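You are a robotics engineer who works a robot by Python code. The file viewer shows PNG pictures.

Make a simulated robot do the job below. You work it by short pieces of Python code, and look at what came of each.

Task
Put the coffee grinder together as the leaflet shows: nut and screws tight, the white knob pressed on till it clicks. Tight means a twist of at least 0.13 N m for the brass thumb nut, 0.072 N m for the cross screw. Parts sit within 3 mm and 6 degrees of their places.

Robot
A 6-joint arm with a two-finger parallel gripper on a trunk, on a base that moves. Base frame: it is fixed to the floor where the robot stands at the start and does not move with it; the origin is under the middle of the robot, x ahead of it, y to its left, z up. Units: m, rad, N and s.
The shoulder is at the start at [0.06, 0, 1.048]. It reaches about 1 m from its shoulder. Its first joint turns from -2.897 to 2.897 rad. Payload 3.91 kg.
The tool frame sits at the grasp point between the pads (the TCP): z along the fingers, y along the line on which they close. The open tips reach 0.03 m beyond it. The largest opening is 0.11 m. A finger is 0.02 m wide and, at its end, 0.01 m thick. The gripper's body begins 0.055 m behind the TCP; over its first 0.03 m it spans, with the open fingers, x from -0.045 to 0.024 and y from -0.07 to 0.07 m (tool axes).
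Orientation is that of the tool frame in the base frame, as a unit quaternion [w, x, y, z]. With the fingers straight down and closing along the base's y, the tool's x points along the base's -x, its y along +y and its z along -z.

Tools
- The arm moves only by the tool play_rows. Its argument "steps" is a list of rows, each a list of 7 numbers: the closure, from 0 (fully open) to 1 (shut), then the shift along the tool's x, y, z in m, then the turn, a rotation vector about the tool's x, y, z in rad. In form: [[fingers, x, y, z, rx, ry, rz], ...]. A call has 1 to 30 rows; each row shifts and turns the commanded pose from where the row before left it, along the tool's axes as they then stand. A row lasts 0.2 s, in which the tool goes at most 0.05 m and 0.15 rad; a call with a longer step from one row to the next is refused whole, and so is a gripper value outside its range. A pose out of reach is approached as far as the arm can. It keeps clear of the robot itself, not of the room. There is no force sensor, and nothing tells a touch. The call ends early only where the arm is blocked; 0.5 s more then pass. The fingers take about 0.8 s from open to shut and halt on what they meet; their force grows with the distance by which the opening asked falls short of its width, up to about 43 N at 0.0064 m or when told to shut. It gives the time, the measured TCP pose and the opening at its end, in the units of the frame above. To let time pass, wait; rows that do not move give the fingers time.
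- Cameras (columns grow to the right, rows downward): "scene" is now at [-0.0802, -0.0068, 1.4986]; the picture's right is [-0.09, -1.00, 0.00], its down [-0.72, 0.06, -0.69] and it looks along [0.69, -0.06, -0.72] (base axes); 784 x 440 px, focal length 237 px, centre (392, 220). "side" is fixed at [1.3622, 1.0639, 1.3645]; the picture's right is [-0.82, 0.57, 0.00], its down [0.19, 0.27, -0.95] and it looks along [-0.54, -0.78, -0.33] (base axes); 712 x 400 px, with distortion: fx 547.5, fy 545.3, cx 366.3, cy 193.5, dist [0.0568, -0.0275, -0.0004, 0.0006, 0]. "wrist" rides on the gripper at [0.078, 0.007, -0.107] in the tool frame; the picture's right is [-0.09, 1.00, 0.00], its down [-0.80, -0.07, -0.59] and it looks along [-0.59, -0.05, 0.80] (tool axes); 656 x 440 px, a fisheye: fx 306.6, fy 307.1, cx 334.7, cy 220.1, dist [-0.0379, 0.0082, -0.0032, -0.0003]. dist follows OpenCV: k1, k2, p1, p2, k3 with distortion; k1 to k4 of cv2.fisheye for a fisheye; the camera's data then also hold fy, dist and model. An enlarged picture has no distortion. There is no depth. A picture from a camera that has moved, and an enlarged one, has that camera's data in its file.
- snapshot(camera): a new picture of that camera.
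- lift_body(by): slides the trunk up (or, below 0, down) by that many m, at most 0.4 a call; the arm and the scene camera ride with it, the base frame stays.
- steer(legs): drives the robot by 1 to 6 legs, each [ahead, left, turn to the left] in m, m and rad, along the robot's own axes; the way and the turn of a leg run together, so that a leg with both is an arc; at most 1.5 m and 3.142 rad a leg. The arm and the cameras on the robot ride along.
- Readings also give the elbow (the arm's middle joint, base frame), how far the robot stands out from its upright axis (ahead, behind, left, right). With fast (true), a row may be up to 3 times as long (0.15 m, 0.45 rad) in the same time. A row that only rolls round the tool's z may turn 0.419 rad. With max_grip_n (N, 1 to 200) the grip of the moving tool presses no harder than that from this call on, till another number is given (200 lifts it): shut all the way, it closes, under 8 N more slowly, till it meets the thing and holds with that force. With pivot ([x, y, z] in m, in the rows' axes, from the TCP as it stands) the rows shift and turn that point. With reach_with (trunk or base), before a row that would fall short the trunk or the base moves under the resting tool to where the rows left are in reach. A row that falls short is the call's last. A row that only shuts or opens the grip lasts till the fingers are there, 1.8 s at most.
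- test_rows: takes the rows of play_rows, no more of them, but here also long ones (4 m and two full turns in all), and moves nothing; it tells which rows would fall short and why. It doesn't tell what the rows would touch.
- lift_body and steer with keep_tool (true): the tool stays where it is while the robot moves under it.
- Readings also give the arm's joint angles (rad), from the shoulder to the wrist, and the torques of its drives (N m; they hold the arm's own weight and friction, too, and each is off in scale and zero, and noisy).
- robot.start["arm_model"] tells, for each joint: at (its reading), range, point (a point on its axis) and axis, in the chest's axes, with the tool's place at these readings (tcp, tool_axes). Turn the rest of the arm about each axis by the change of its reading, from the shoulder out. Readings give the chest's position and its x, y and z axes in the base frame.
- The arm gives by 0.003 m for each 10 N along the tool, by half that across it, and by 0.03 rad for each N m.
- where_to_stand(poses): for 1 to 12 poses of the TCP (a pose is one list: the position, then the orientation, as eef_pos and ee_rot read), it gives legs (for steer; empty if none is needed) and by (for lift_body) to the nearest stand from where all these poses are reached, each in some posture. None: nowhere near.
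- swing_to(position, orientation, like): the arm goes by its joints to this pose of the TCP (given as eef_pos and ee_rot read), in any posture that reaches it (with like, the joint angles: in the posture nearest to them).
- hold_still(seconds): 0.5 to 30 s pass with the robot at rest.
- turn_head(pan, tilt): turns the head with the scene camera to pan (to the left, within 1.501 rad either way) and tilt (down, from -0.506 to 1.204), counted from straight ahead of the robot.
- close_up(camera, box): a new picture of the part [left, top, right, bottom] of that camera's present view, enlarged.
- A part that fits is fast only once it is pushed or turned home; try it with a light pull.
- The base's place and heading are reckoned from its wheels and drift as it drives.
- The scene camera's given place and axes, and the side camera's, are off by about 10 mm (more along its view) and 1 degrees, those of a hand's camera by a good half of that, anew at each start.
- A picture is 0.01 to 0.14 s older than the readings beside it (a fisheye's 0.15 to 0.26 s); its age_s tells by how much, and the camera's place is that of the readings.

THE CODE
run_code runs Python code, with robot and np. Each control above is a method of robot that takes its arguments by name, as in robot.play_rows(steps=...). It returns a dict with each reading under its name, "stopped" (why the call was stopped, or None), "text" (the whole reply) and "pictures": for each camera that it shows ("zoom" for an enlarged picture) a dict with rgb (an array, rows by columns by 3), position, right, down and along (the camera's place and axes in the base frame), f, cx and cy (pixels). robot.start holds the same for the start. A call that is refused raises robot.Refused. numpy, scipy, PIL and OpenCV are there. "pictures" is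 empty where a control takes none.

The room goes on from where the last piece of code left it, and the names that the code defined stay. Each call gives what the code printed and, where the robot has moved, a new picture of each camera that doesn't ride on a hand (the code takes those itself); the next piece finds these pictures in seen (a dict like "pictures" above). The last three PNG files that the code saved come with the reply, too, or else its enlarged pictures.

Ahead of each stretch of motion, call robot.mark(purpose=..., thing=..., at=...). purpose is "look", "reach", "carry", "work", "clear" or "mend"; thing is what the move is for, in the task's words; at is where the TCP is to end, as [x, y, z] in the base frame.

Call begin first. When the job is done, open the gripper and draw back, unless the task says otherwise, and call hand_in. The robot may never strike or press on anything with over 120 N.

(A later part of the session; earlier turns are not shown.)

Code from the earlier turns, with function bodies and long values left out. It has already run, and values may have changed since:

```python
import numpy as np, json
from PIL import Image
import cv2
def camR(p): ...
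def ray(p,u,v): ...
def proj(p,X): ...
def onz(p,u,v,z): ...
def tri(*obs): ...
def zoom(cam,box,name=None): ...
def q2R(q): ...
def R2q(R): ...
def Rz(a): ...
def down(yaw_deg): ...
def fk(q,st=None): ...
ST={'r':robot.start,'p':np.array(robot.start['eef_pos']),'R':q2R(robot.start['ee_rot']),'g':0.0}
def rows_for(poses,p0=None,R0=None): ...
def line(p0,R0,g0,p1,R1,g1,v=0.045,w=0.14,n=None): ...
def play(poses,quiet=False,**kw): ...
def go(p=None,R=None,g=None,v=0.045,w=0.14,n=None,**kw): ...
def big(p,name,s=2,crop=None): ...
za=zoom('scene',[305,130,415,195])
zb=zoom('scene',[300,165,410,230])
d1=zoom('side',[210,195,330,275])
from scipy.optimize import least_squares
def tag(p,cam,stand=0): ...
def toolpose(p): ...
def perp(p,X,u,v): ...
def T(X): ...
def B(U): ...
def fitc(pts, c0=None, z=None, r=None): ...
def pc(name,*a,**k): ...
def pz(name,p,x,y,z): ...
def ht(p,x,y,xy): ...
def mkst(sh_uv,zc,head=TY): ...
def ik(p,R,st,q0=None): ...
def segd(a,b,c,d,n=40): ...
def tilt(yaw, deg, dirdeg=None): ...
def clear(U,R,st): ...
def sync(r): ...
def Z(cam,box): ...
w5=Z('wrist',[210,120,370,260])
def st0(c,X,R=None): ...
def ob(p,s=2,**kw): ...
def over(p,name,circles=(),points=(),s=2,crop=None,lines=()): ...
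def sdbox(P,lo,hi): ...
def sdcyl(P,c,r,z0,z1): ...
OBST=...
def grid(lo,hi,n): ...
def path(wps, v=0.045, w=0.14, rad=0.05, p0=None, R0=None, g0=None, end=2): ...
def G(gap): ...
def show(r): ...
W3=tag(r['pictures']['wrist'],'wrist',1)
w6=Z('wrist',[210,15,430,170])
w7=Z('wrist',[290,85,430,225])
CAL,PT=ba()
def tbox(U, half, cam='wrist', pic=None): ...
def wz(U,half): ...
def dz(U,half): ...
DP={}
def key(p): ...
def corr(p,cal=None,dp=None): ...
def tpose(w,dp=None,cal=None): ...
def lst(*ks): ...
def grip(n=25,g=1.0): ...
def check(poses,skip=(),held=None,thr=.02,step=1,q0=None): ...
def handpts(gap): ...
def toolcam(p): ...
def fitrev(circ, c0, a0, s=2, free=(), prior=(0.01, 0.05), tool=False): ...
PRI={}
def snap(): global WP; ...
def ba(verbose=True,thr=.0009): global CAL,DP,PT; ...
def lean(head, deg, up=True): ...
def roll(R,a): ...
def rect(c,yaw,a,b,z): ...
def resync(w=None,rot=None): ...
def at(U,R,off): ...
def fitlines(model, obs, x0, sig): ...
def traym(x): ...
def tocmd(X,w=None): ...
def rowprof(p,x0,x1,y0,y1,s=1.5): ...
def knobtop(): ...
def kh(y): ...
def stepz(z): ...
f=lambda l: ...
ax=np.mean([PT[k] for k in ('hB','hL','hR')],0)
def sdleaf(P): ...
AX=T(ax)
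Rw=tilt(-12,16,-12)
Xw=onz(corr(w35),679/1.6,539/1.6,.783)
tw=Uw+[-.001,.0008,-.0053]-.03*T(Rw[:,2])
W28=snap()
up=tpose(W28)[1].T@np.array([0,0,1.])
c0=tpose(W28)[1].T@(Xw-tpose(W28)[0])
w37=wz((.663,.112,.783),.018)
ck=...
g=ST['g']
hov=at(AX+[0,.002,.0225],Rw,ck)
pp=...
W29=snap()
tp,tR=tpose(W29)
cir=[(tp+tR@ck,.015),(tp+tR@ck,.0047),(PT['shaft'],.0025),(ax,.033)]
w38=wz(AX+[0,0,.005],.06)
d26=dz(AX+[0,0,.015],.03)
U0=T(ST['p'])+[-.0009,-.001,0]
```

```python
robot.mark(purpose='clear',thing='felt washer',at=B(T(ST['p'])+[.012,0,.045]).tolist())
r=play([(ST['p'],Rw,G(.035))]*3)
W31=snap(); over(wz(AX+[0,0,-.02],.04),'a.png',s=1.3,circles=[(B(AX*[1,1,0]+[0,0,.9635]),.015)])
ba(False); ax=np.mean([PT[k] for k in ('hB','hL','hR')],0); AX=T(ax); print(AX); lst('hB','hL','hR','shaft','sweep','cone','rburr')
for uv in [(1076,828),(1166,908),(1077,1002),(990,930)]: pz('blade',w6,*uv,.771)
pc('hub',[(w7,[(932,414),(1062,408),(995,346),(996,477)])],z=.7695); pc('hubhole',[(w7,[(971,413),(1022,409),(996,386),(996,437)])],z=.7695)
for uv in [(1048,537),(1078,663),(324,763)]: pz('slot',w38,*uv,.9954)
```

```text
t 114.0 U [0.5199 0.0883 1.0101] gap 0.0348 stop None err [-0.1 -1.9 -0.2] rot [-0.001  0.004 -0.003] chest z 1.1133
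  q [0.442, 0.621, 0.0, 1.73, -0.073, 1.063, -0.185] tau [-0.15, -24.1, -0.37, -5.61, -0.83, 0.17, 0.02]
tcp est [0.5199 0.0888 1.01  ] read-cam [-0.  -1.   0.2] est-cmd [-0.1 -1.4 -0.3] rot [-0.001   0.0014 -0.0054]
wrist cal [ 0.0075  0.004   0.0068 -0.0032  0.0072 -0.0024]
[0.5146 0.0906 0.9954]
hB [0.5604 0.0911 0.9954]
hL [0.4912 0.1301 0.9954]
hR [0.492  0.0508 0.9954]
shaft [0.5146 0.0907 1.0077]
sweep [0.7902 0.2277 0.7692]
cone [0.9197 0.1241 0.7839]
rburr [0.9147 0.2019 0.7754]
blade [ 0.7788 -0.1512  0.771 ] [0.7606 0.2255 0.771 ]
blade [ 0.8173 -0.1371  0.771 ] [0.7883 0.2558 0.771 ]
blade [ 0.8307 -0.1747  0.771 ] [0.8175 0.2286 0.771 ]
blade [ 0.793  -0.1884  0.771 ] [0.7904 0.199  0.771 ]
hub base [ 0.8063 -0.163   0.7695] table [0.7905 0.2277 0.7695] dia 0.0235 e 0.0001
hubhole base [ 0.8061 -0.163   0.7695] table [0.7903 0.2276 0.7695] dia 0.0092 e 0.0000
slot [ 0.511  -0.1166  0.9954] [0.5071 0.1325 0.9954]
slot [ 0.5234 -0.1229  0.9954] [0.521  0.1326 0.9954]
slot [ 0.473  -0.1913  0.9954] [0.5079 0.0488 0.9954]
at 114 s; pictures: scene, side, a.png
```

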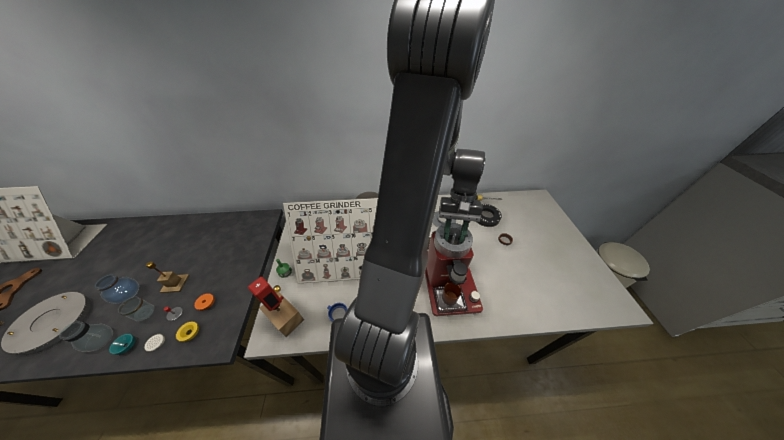

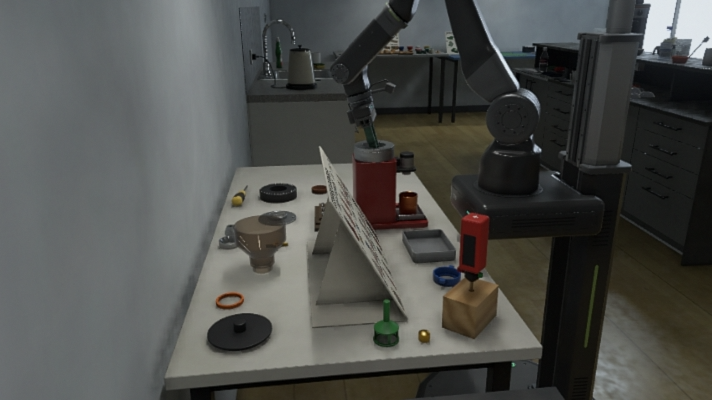

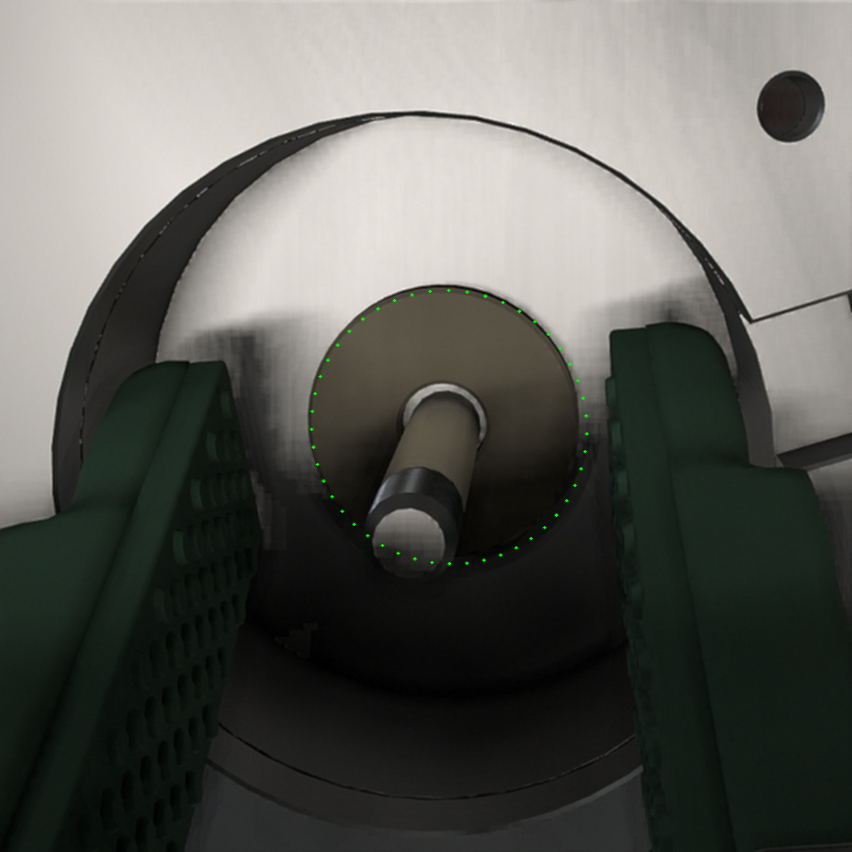

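```python
def leafrect(p,x0,x1,y0,y1,res=.00015):
    n=np.cross(PT['lfTL']-PT['lfTR'],PT['lfBL']-PT['lfTL']); n/=np.linalg.norm(n); e1=PT['lfTR']-PT['lfTL']; e1/=np.linalg.norm(e1); e2=np.cross(n,e1); e2*=np.sign(e2[2])
    XX,YY=np.meshgrid(np.arange(x0,x1,res),np.arange(y0,y1,res)); uv=proj(corr(p),(PT['lfTL']+XX[...,None]*e1-YY[...,None]*e2).reshape(-1,3)).reshape(XX.shape+(2,)).astype(np.float32)-.5
    return np.clip(cv2.remap(p['rgb'],uv[...,0],uv[...,1],cv2.INTER_CUBIC)*1.4,0,255).astype(np.uint8)
Image.fromarray(leafrect(za,.2,.415,.03,.125)).save('a.png')
Image.fromarray(leafrect(zb,.005,.28,.12,.3,.0002)).save('b.png')
fitrev([[d1,.11,.058,[(352,322),(863,275),(620,202),(590,388),(440,365),(760,355)]],[w5,.11,.058,[(108,905),(60,812)],1.5],[W3,.11,.058,[(694,250),(740,301),(795,235)],1.5],[d1,0.001,.0225,[(541,738),(735,725),(635,781)]],[w5,0.001,.0225,[(10,733),(70,765)],1.5]],B([.82,.355,.76]),[0,0,1],free=[(0,'h'),(0,'r'),(1,'h'),(1,'r'),(2,'h'),(2,'r')],prior=([.01,.01,.0003],.002));
```

```text
c [0.8197 0.3554 0.7597] +- [0.35 0.61 0.28] axis [-0.0025 -0.0004  1.    ] h,r [[0.1184, 0.0592], [0.0769, 0.0612], [0.1137, 0.0592], [0.001, 0.0225], [0.001, 0.0225]] rms px 2.23
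at 114 s; pictures: a.png, b.png
```

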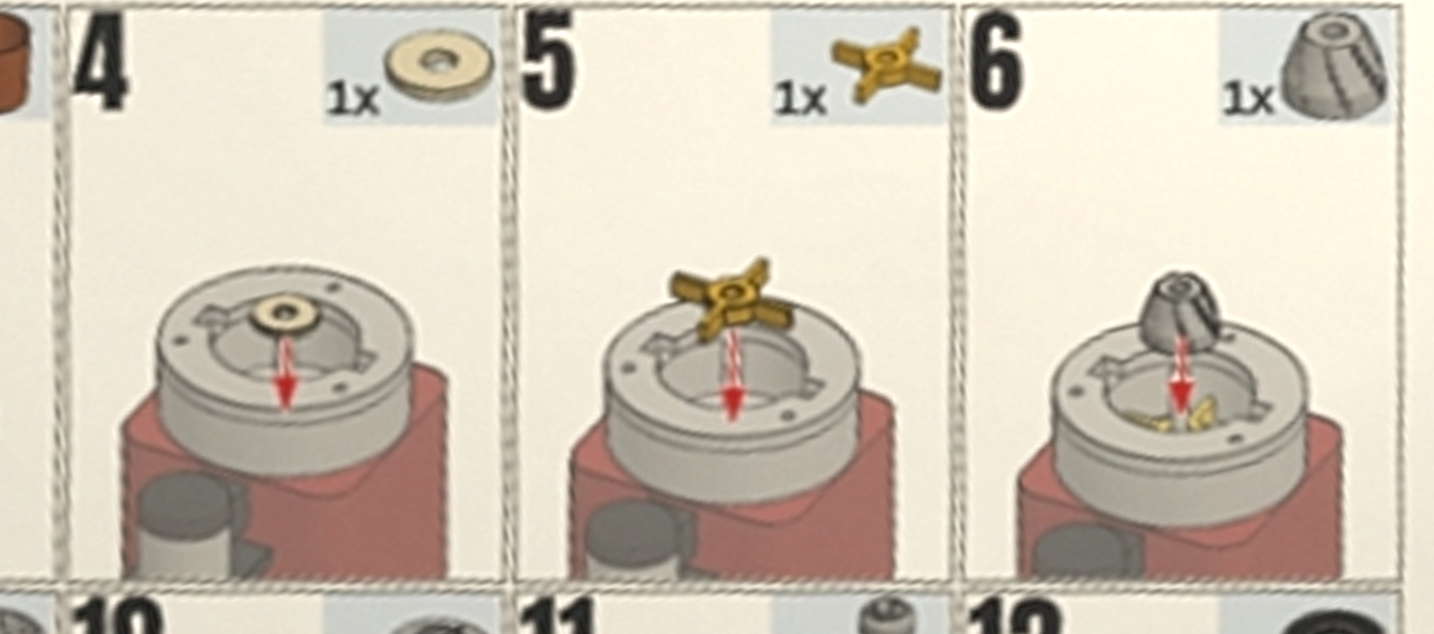

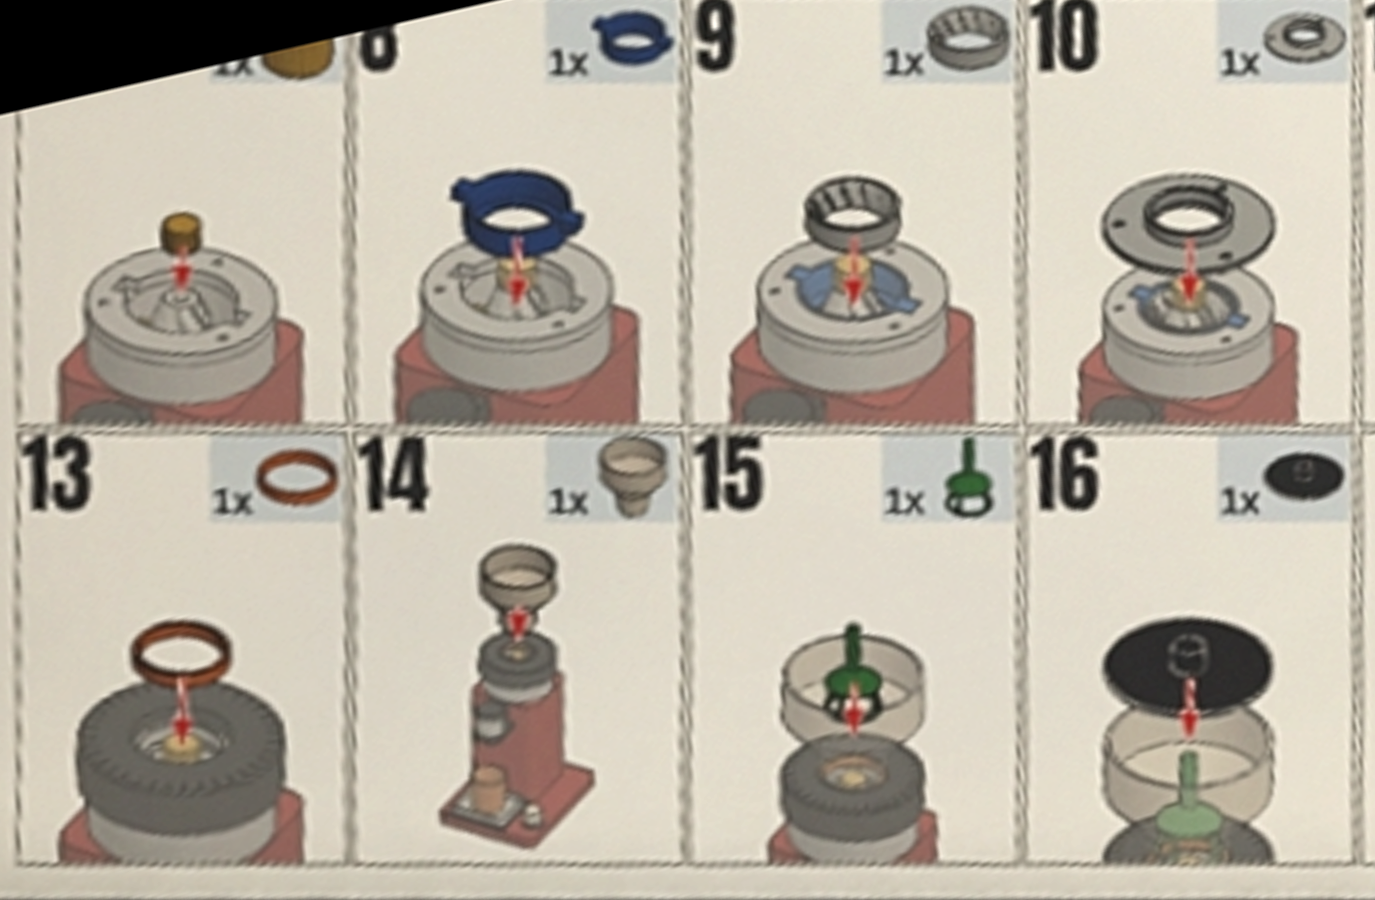

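```python
OBST['hopper']=lambda P:np.minimum(sdcyl(P,[.8197,.3554],.0595,.83,.878),sdcyl(P,[.8197,.3554],.04,.76,.83))
OBST['stand']=lambda P:np.maximum(sdbox(P,[.55,.24,.76],[.70,.59,.96]),(P[:,0]-.692+(P[:,2]-.76)*.26)*.96)
U1=T(ST['p']); Rs=tilt(48,0); ts=np.array([.7903,.2277,.792])
pp=path([(U1+[.004,0,.03],Rw,G(.035)),((.56,.09,1.085),tilt(-5,12,-12),G(.035)),((.75,.14,1.06),tilt(35,3,-12),G(.035)),(ts+[0,0,.13],Rs,G(.035)),(ts+[0,0,.045],Rs,G(.035))],rad=.02); q=check(pp,thr=.03)
q=check([(B(ts),Rs,G(.034))],q0=q,thr=.04)
```

```text
n 15 close: {('finger', 'head'): (0.007, 0), ('finger', 'shaft'): (0.013, 0), ('body', 'hopper'): (0.026, 14)} 
 qmin [ 0.05  0.53  0.    1.22 -0.07  0.76 -0.89] qmax [ 0.43  1.14  0.    1.7  -0.    1.23 -0.19] maxstep 0.1
n 1 close: {('finger', 'table'): (0.001, 0), ('body', 'hopper'): (0.018, 0), ('wrist', 'hopper'): (0.037, 0), ('fore', 'leaflet'): (0.034, 0), ('forelat', 'leaflet'): (0.038, 0)} 
 qmin [ 0.05  1.23  0.    1.21 -0.    0.7  -0.88] qmax [ 0.05  1.23  0.    1.21 -0.    0.7  -0.88] maxstep 0
at 114 s; pictures: none, as the robot has not moved
```

```python
robot.mark(purpose='reach',thing='yellow sweeper',at=B(ts).tolist())
r=play(pp); W32=snap()
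w39=wz((.79,.228,.768),.045); over(w39,'a.png',circles=[(PT['sweep'],.01175)],s=1.6)
```

```text
t 117.5 U [0.7906 0.2262 0.8356] gap 0.0348 stop None err [ 0.3 -1.5 -1.4] rot [-0.003  0.    -0.002] chest z 1.1135
  q [0.052, 1.145, 0.0, 1.236, -0.005, 0.759, -0.885] tau [-0.21, -37.62, -0.37, -5.44, -0.8, -0.12, 0.06]
tcp est [0.7908 0.2265 0.8365] read-cam [-0.4 -0.7 -1.9] est-cmd [ 0.5 -1.2 -0.5] rot [-0.002   0.0016 -0.0029]
at 117 s; pictures: scene, side, a.png
```

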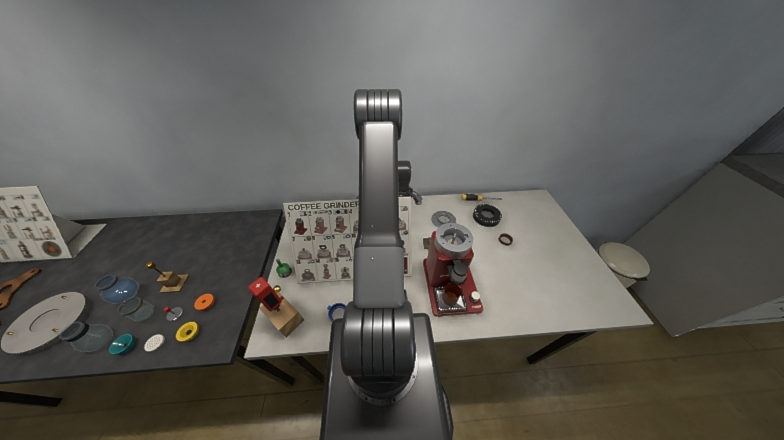

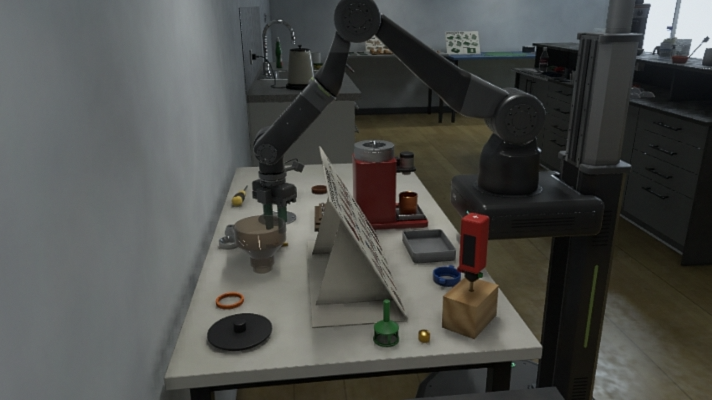

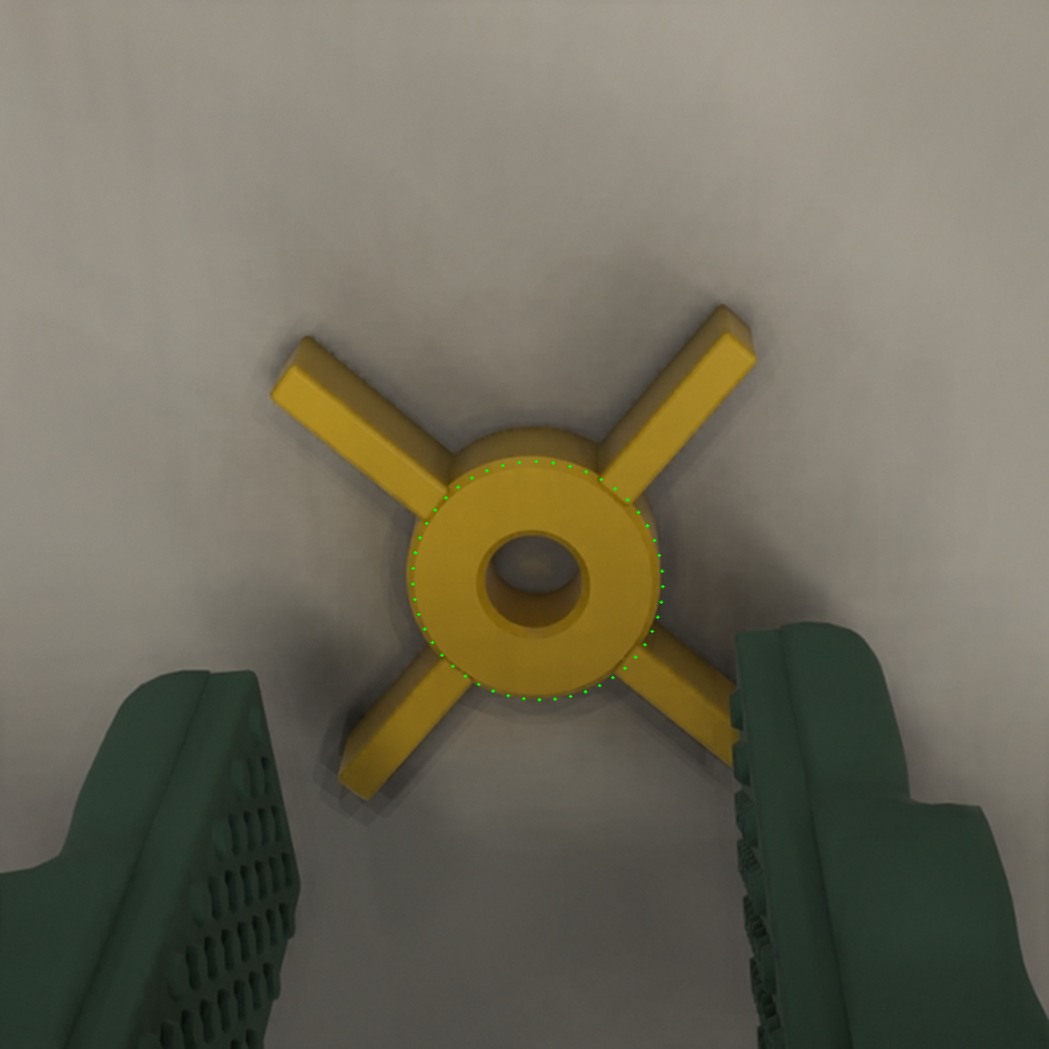

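```python
q_=corr(w39); f_=lambda x,y,z=.7692:T(onz(q_,x/1.6,y/1.6,z))
a,b,c_,d_=f_(283,381),f_(742,346),f_(354,790),f_(533,584)
print(np.degrees(np.arctan2(*(d_-a)[1::-1])),np.degrees(np.arctan2(*(c_-b)[1::-1])),d_)
ob(w39,1.6,sweep=(533,584))
Us=tocmd(B(d_)); ts=Us+[0,0,-.0072+.03]
r=play(path([(ts,Rs,G(.034))],v=.02)); r=play([(ST['p'],ST['R'],G(.0225))]*2)
W33=snap(); w40=wz((.79,.228,.768),.035); over(w40,'a.png',s=1.5)
```

```text
92.08687146854288 2.5388520361416607 [0.7904 0.2273 0.7692]
t 118.9 U [0.7902 0.2275 0.7947] gap 0.0338 stop None err [ 0.2 -1.   2.2] rot [-0.002 -0.004 -0.002] chest z 1.1135
  q [0.049, 1.227, 0.0, 1.218, -0.005, 0.693, -0.881] tau [-0.57, -38.07, -0.37, -4.65, -0.77, -0.06, 0.06]
t 119.9 U [0.7898 0.2274 0.7951] gap 0.0242 stop None err [-0.2 -1.1  2.6] rot [-0.002 -0.001 -0.002] chest z 1.1135
  q [0.049, 1.225, 0.0, 1.218, -0.005, 0.695, -0.883] tau [-0.1, -37.69, -0.38, -5.25, -0.73, -0.02, 0.0]
tcp est [0.7892 0.2274 0.7936] read-cam [ 1.  -0.2  3.1] est-cmd [-0.7 -1.   1.1] rot [-0.0028 -0.0011 -0.0028]
at 120 s; pictures: scene, side, a.png
```

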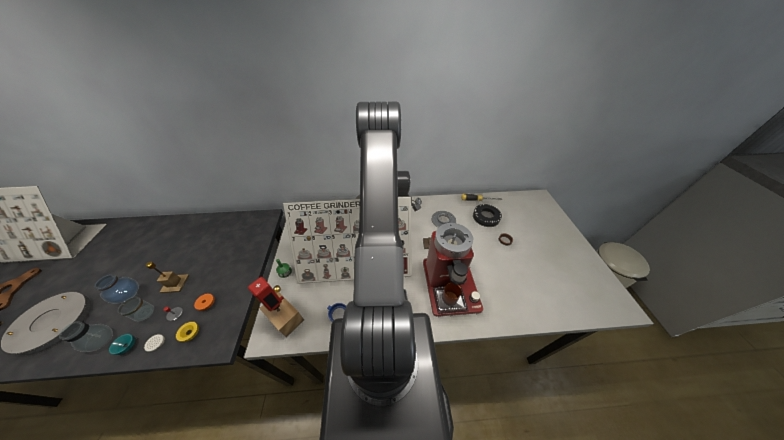

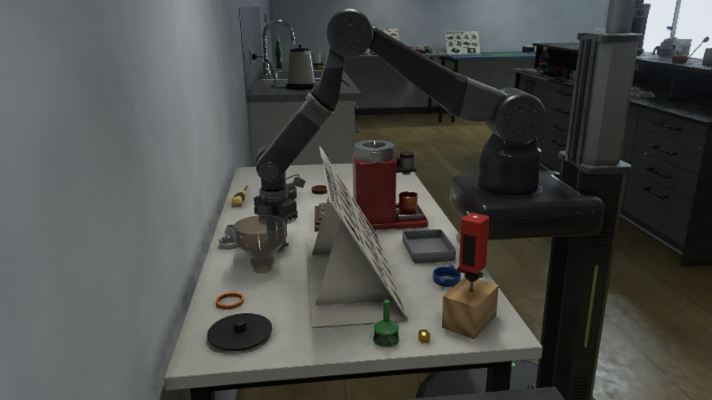

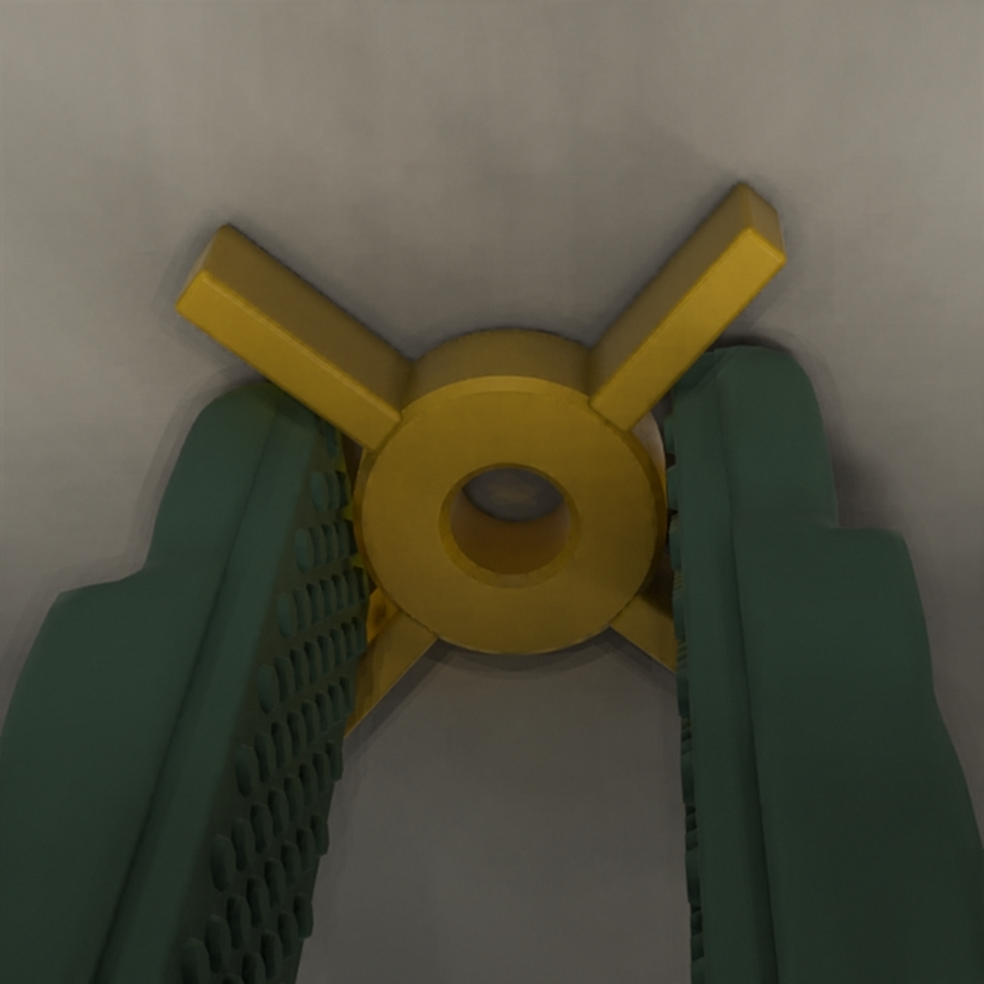

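```python
def inhand(w,X): 
    t,R=tpose(w); return R.T@(np.array(X)-t),R.T@np.array([0,0,1.])
c0,up=inhand(W33,B([.7904,.2273,.7692])); print(c0,up)
ck,ak,hr=fitrev([[w40,0,.0053,[(439,523),(581,527),(510,462),(510,588)]],[w40,0,.0113,[(367,520),(656,525),(510,390),(515,652)]],[w40,-.009,.012,[(505,328),(430,348),(575,343)]]],c0,up,s=1.5,free=[(0,'r'),(1,'r'),(2,'h')],tool=True,prior=(.001,.01))
g=ST['g']; Rs2=tilt(46,0); hov=at(AX+[0,.0015,.0123+.0092+.006],Rs2,ck)
pp=path([(ts+[0,0,.12],Rs,g),((.75,.14,1.07),Rs2,g),(hov+[.01,0,.035],Rs2,g),(hov+[0,0,.018],Rs2,g),(hov,Rs2,g)],rad=.025); q=check(pp,held=.024)
robot.mark(purpose='carry',thing='yellow sweeper',at=B(hov-[0,0,.044]).tolist())
r=play(pp); W34=snap(); tp,tR=tpose(W34); cir=[(tp+tR@ck,.0113),(tp+tR@ck,.0046),(PT['shaft'],.0025),(ax,.033)]
w41=wz(AX+[0,0,.008],.052); over(w41,'a.png',circles=cir,points=[PT[k] for k in ('hB','hL','hR')],s=1.7)
d27=dz(AX+[0,0,.015],.03); over(d27,'b.png',circles=cir[:3],s=1.6)
```

```text
[-0.0007 -0.0009  0.0244] [ 0.0013 -0.0026 -1.    ]
c [-0.0005  0.0001  0.0244] +- [0.47 0.11 0.86] axis [ 0.0101  0.0007 -0.9999] h,r [[0.0, 0.0054], [0.0, 0.0111], [-0.0094, 0.012]] rms px 0.87
n 15 close: {('body', 'hopper'): (0.017, 0), ('finger', 'shaft'): (0.011, 14)} 
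 qmin [ 0.05  0.39  0.    1.23 -0.    0.73 -1.28] qmax [ 0.48  1.18  0.    1.85  0.    1.14 -0.89] maxstep 0.11
t 123.3 U [0.5138 0.0883 1.0458] gap 0.0243 stop None err [-0.5 -3.4 -1.5] rot [ 0.002 -0.003  0.001] chest z 1.1144
  q [0.483, 0.435, 0.0, 1.852, 0.003, 0.852, -1.292] tau [-0.04, -19.97, -0.19, -6.41, -0.87, -0.05, 0.05]
tcp est [0.5133 0.0896 1.0455] read-cam [ 0.9 -2.6  0.6] est-cmd [-1.  -2.2 -1.8] rot [ 0.0024 -0.0025  0.0012]
at 123 s; pictures: scene, side, a.png, b.png
```

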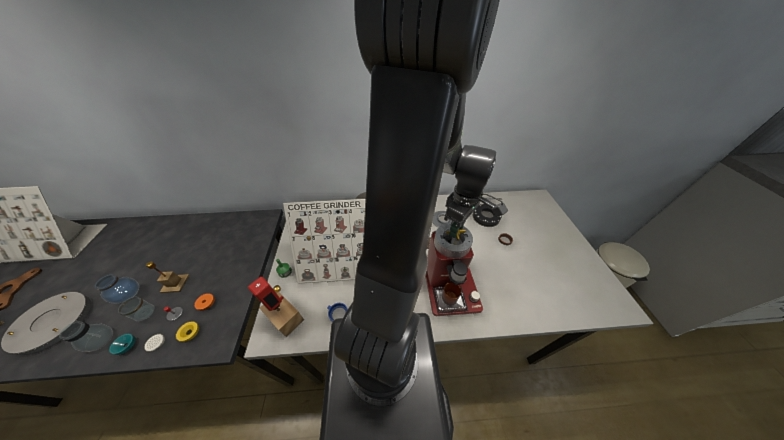

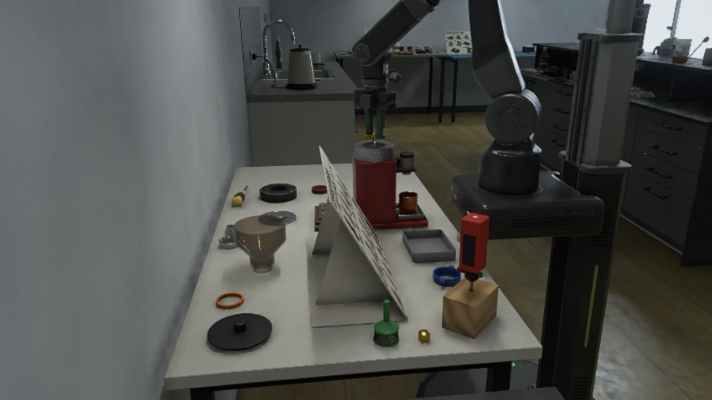

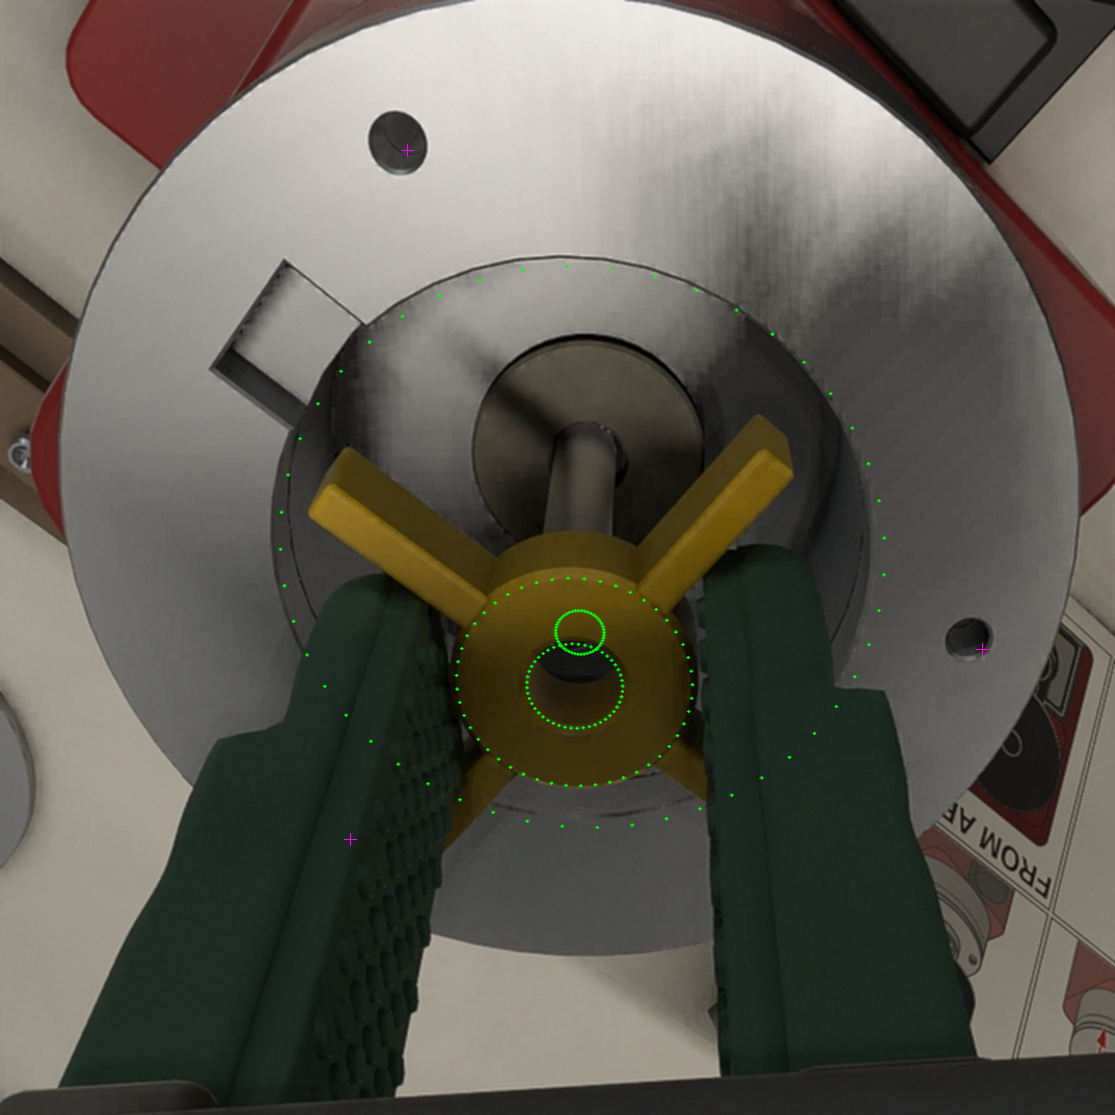

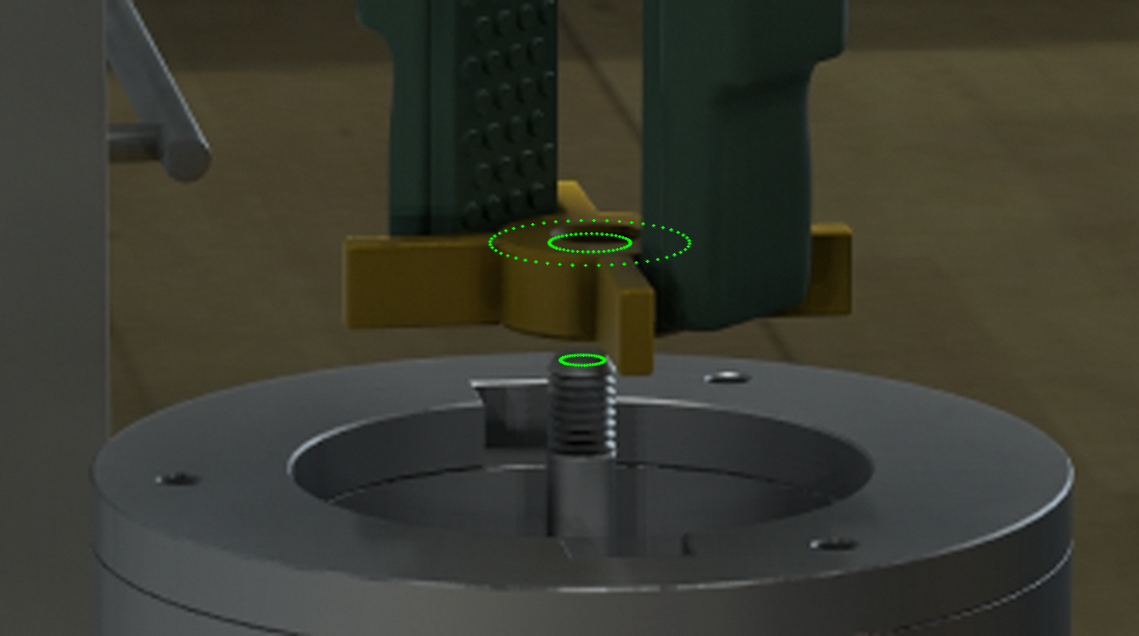

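```python
GY=np.radians(0.43)
def GP(du,dv,z): return B(np.array([AX[0],AX[1],0])+Rz(GY)@np.array([du,dv,0])+[0,0,z])
PT.update(sRF=GP(-.007,-.0419,.9954),sRB=GP(.007,-.0419,.9954),sLF=GP(-.007,.0419,.9954),sLB=GP(.007,.0419,.9954))
def locate(w,feats,side=(),held=None,verbose=True):
    # feats: (pic,scale,world point or name,(x,y)); side: (pic,scale,tool point,(x,y) with None for unused)
    k=key(w); d0=PRI[k]
    def f(x):
        dp={k:x}; res=[(x-d0)/np.array([.0015]*3+[.002]*3)]
        for p,s,X,uv in feats:
            X=PT[X] if isinstance(X,str) else X; q=corr(p,dp=dp); res.append((proj(q,X)[0]-np.array(uv)/s)*np.linalg.norm(X-q['position'])/q['f']/.0002)
        t,R=tpose(w,dp)
        for p,s,X,uv in side:
            q=corr(p); Xw=t+R@np.array(X); e=proj(q,Xw)[0]; sc=np.linalg.norm(Xw-q['position'])/q['f']
            res.append([(e[i]-uv[i]/s)*sc/(.0002 if i==0 else .0005) for i in (0,1) if uv[i] is not None])
        return np.concatenate(res)
    so=least_squares(f,d0,x_scale=.001); DP[k]=so.x; t,R=tpose(w)
    if verbose: print('res(sig)',so.fun[6:].round(1),'est-cmd',(T(t-ST['p'])*1000).round(1))
    if held is not None: U=T(t+R@held); print('held',U,'off axis mm',((U-AX)*1000).round(1)); return U
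U=locate(W34,[(w41,1.7,'hR',(398,143)),(w41,1.7,'hL',(969,640)),(w41,1.7,'sRF',(284,260)),(w41,1.7,'sRB',(210,368))],[(d27,1.6,ck,(598,234))],ck)
```

```text
res(sig) [-0.7 -0.1  0.2  0.2  0.2  0.1 -0.2  0.5 -0.9 -0.7] est-cmd [-1.6 -1.  -0.2]
held [0.5131 0.0912 1.0227] off axis mm [-1.5  0.6 27.3]
at 123 s; pictures: none, as the robot has not moved
```

```python
U0=T(ST['p'])+[.0015,-.0006,0]
r=play([(B(U0+[0,0,-z]),Rs2,g) for z in (.001,.003,.006,.009,.013,.02,.03,.039,.044,.0465)])
r=play([(ST['p'],Rs2,G(.031))]*3)
W35=snap(); over(wz(AX+[0,0,-.015],.045),'a.png',s=1.4,circles=[(GP(0,0,.9728),.0113)],points=[GP(x,y,.9728) for x,y in [(.029,0),(-.029,0),(0,.029),(0,-.029)]]+[PT['hR']])
```

```text
t 125.6 U [0.515  0.0896 1.0013] gap 0.0243 stop None err [-0.8 -1.5  0.5] rot [ 0.002 -0.003  0.001] chest z 1.1144
  q [0.48, 0.536, 0.0, 1.881, 0.003, 0.723, -1.288] tau [-0.41, -20.9, -0.2, -6.1, -0.73, -0.38, -0.01]
t 126.5 U [0.515  0.0909 1.0006] gap 0.0315 stop None err [-0.7 -0.3 -0.2] rot [-0.007 -0.     0.002] chest z 1.1144
  q [0.478, 0.536, 0.0, 1.887, -0.007, 0.714, -1.276] tau [-0.14, -21.69, -0.4, -5.18, -0.75, -0.03, 0.02]
tcp est [0.5156 0.0899 1.0012] read-cam [-1.1  1.9 -1.3] est-cmd [-0.2 -1.2  0.4] rot [-0.0044 -0.0019 -0.0019]
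at 127 s; pictures: scene, side, a.png
```

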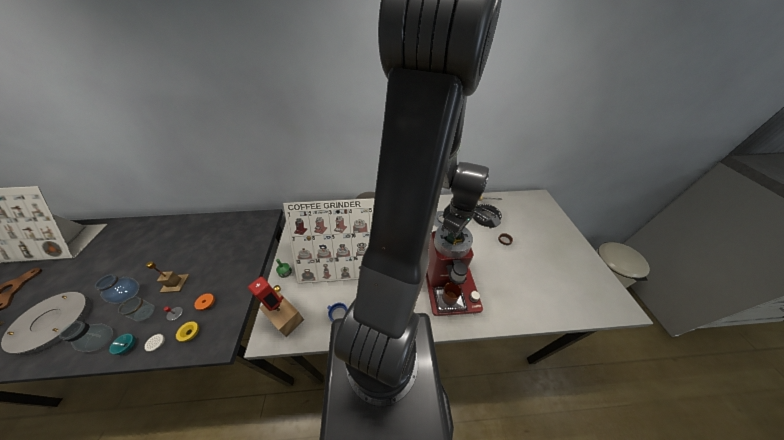

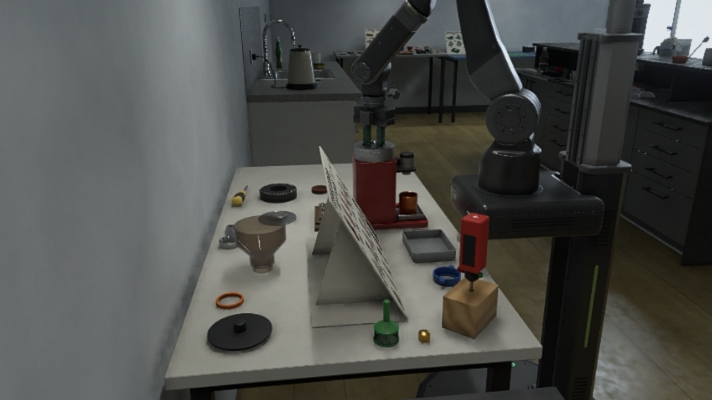

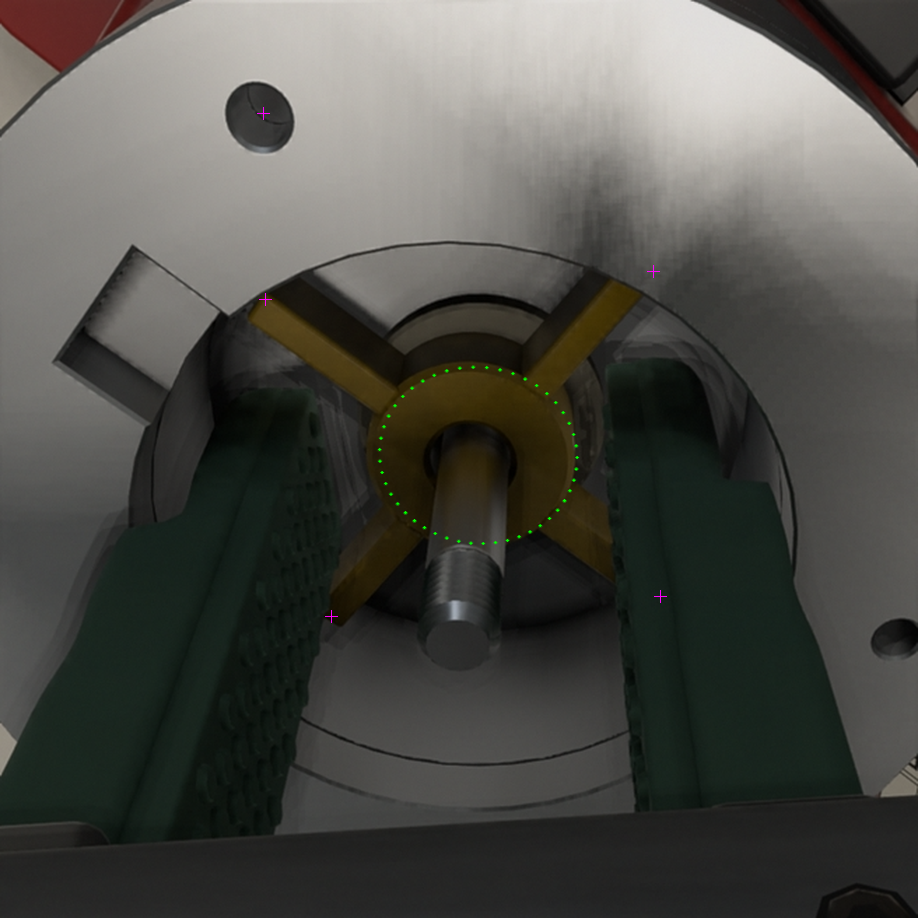

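```python
U1=T(ST['p']); robot.mark(purpose='clear',thing='yellow sweeper',at=B(U1+[0,0,.06]).tolist())
Rs=lean(-8,3,False); ts=np.array([.9197,.1241,.7615])-.03*T(Rs[:,2])
pp=path([(U1+[0,0,.065],Rs2,G(.031)),((.62,.09,1.09),tilt(35,0),G(.046)),((.87,.11,.97),lean(0,3,False),G(.046)),(ts-.055*T(Rs[:,2]),Rs,G(.046))],rad=.02); q=check(pp,thr=.02)
q=check([(B(ts),Rs,G(.044))],q0=q,thr=.04)
robot.mark(purpose='reach',thing='cone burr',at=B(ts).tolist())
r=play(pp); W36=snap()
w42=wz((.92,.124,.772),.035); over(w42,'a.png',points=[PT['cone']],circles=[(PT['cone']*[1,1,0]+[0,0,.76],.018)],s=1.5)
d28=dz((.92,.124,.785),.03); over(d28,'b.png',points=[PT['cone']],circles=[(PT['cone']*[1,1,0]+[0,0,.76],.018)],s=1.6)
```

```text
n 15 close: {('finger', 'head'): (-0.0, 0), ('finger', 'shaft'): (0.01, 0)} 
 qmin [ 0.18  0.41  0.    0.63 -0.    0.79 -1.27] qmax [ 0.47  1.37  0.    1.87  0.01  1.14 -0.04] maxstep 0.13
n 1 close: {('finger', 'table'): (-0.0, 0), ('body', 'wall'): (0.02, 0), ('wrist', 'wall'): (0.034, 0), ('fore', 'wall'): (0.036, 0), ('forelat', 'wall'): (0.027, 0)} 
 qmin [ 0.18  1.47  0.    0.57  0.    1.04 -0.04] qmax [ 0.18  1.47  0.    0.57  0.    1.04 -0.04] maxstep 0
t 129.9 U [0.9175 0.124  0.8461] gap 0.0463 stop None err [ 2.2 -0.7 -0.3] rot [-0.003 -0.005  0.003] chest z 1.1148
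  q [0.185, 1.372, 0.0, 0.632, 0.0, 1.08, -0.049] tau [-0.5, -44.16, -0.31, -8.04, -0.97, -0.09, 0.01]
tcp est [0.9182 0.1241 0.8461] read-cam [-1.3 -0.3  0.1] est-cmd [ 2.9 -0.6 -0.3] rot [-0.003  -0.0046  0.0023]
at 130 s; pictures: scene, side, a.png, b.png
```

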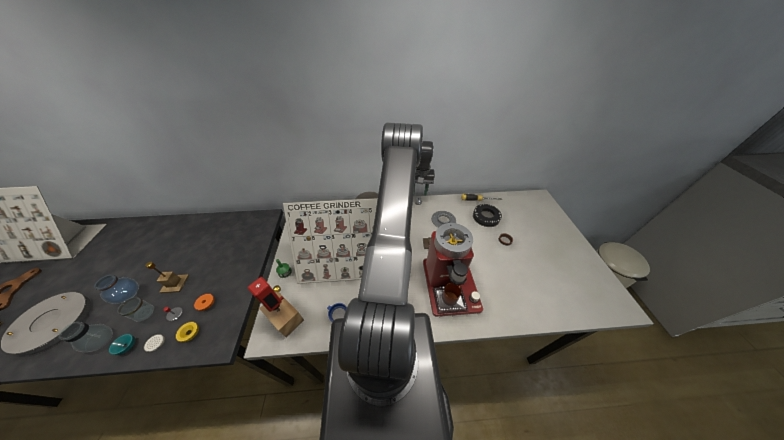

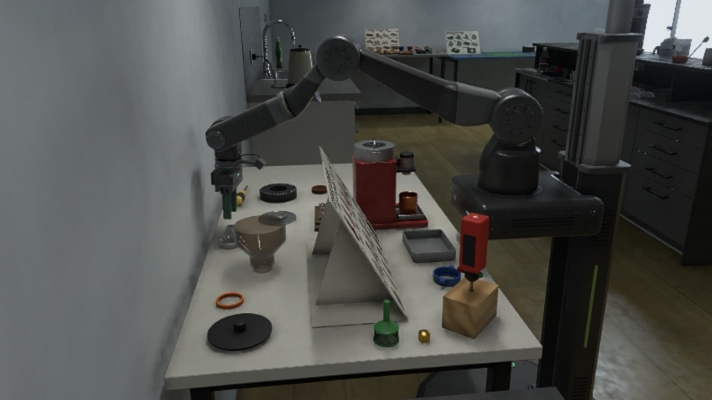

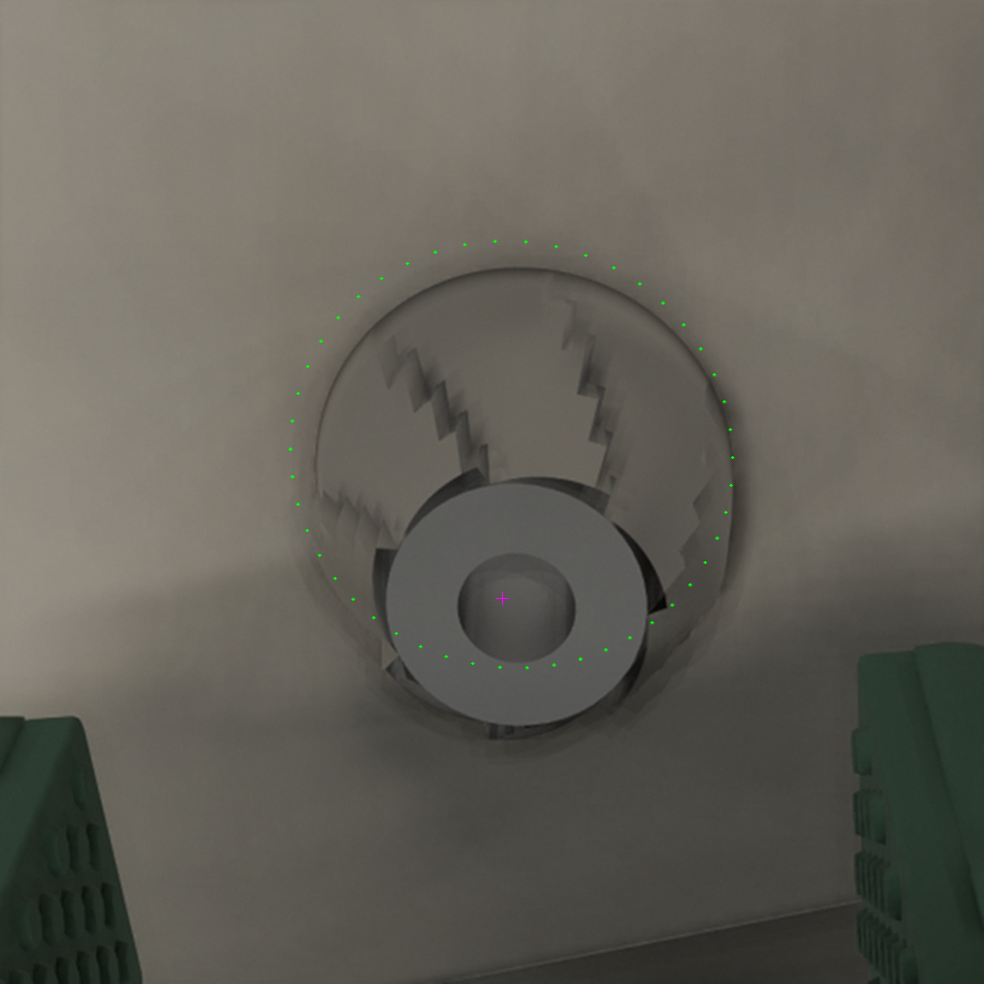

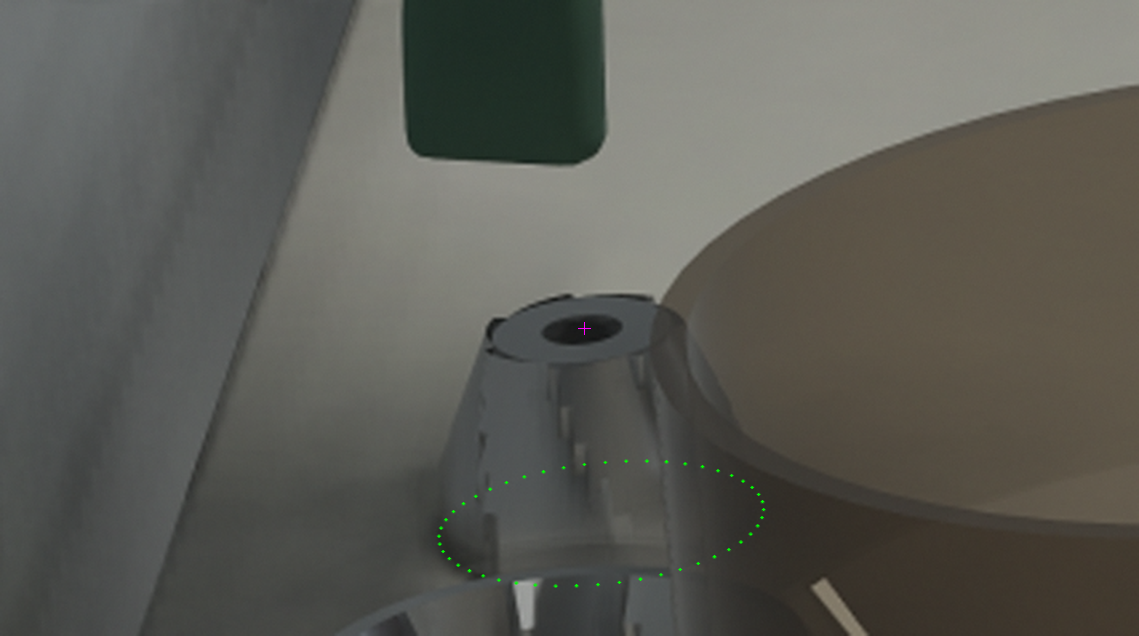

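```python
Xc=onz(corr(w42),517/1.5,607/1.5,.7839); Uc=tocmd(Xc); print(T(Xc),Uc)
ts=Uc+[0,0,-.0236]-.03*T(Rs[:,2])
r=play(path([(ts,Rs,G(.044))],v=.02))
W37=snap(); d29=dz((.92,.124,.775),.03); over(d29,'b.png',s=1.2,points=[tpose(W37)[0]+tpose(W37)[1]@np.array([0,.028,.03])])
r=play([(ST['p'],ST['R'],G(.032))]*2)
W37=snap(); w43=wz((.92,.124,.772),.03); over(w43,'a.png',s=1.5)
```

```text
[0.9206 0.125  0.7839] [0.9177 0.1256 0.7842]
t 131.1 U [0.917  0.1241 0.7908] gap 0.044 stop None err [ 0.8 -1.7  0.2] rot [-0.001 -0.004  0.004] chest z 1.1148
  q [0.183, 1.464, 0.0, 0.59, 0.0, 1.03, -0.047] tau [-0.73, -44.11, -0.3, -8.04, -1.03, -0.13, 0.07]
tcp est [0.9169 0.1239 0.7911] read-cam [ 0.3  0.5 -0.6] est-cmd [ 0.7 -1.9  0.5] rot [-0.0029 -0.0021  0.002 ]
t 132.1 U [0.9169 0.1238 0.7907] gap 0.034 stop None err [ 0.8 -2.   0.1] rot [-0.     0.002  0.004] chest z 1.1148
  q [0.185, 1.466, 0.0, 0.588, 0.002, 1.033, -0.049] tau [-0.28, -44.47, -0.47, -8.2, -1.03, -0.09, 0.05]
tcp est [0.9168 0.1235 0.791 ] read-cam [ 0.3  0.5 -0.5] est-cmd [ 0.6 -2.3  0.4] rot [-0.0019 -0.0013  0.0021]
at 132 s; pictures: scene, side, b.png, a.png
```

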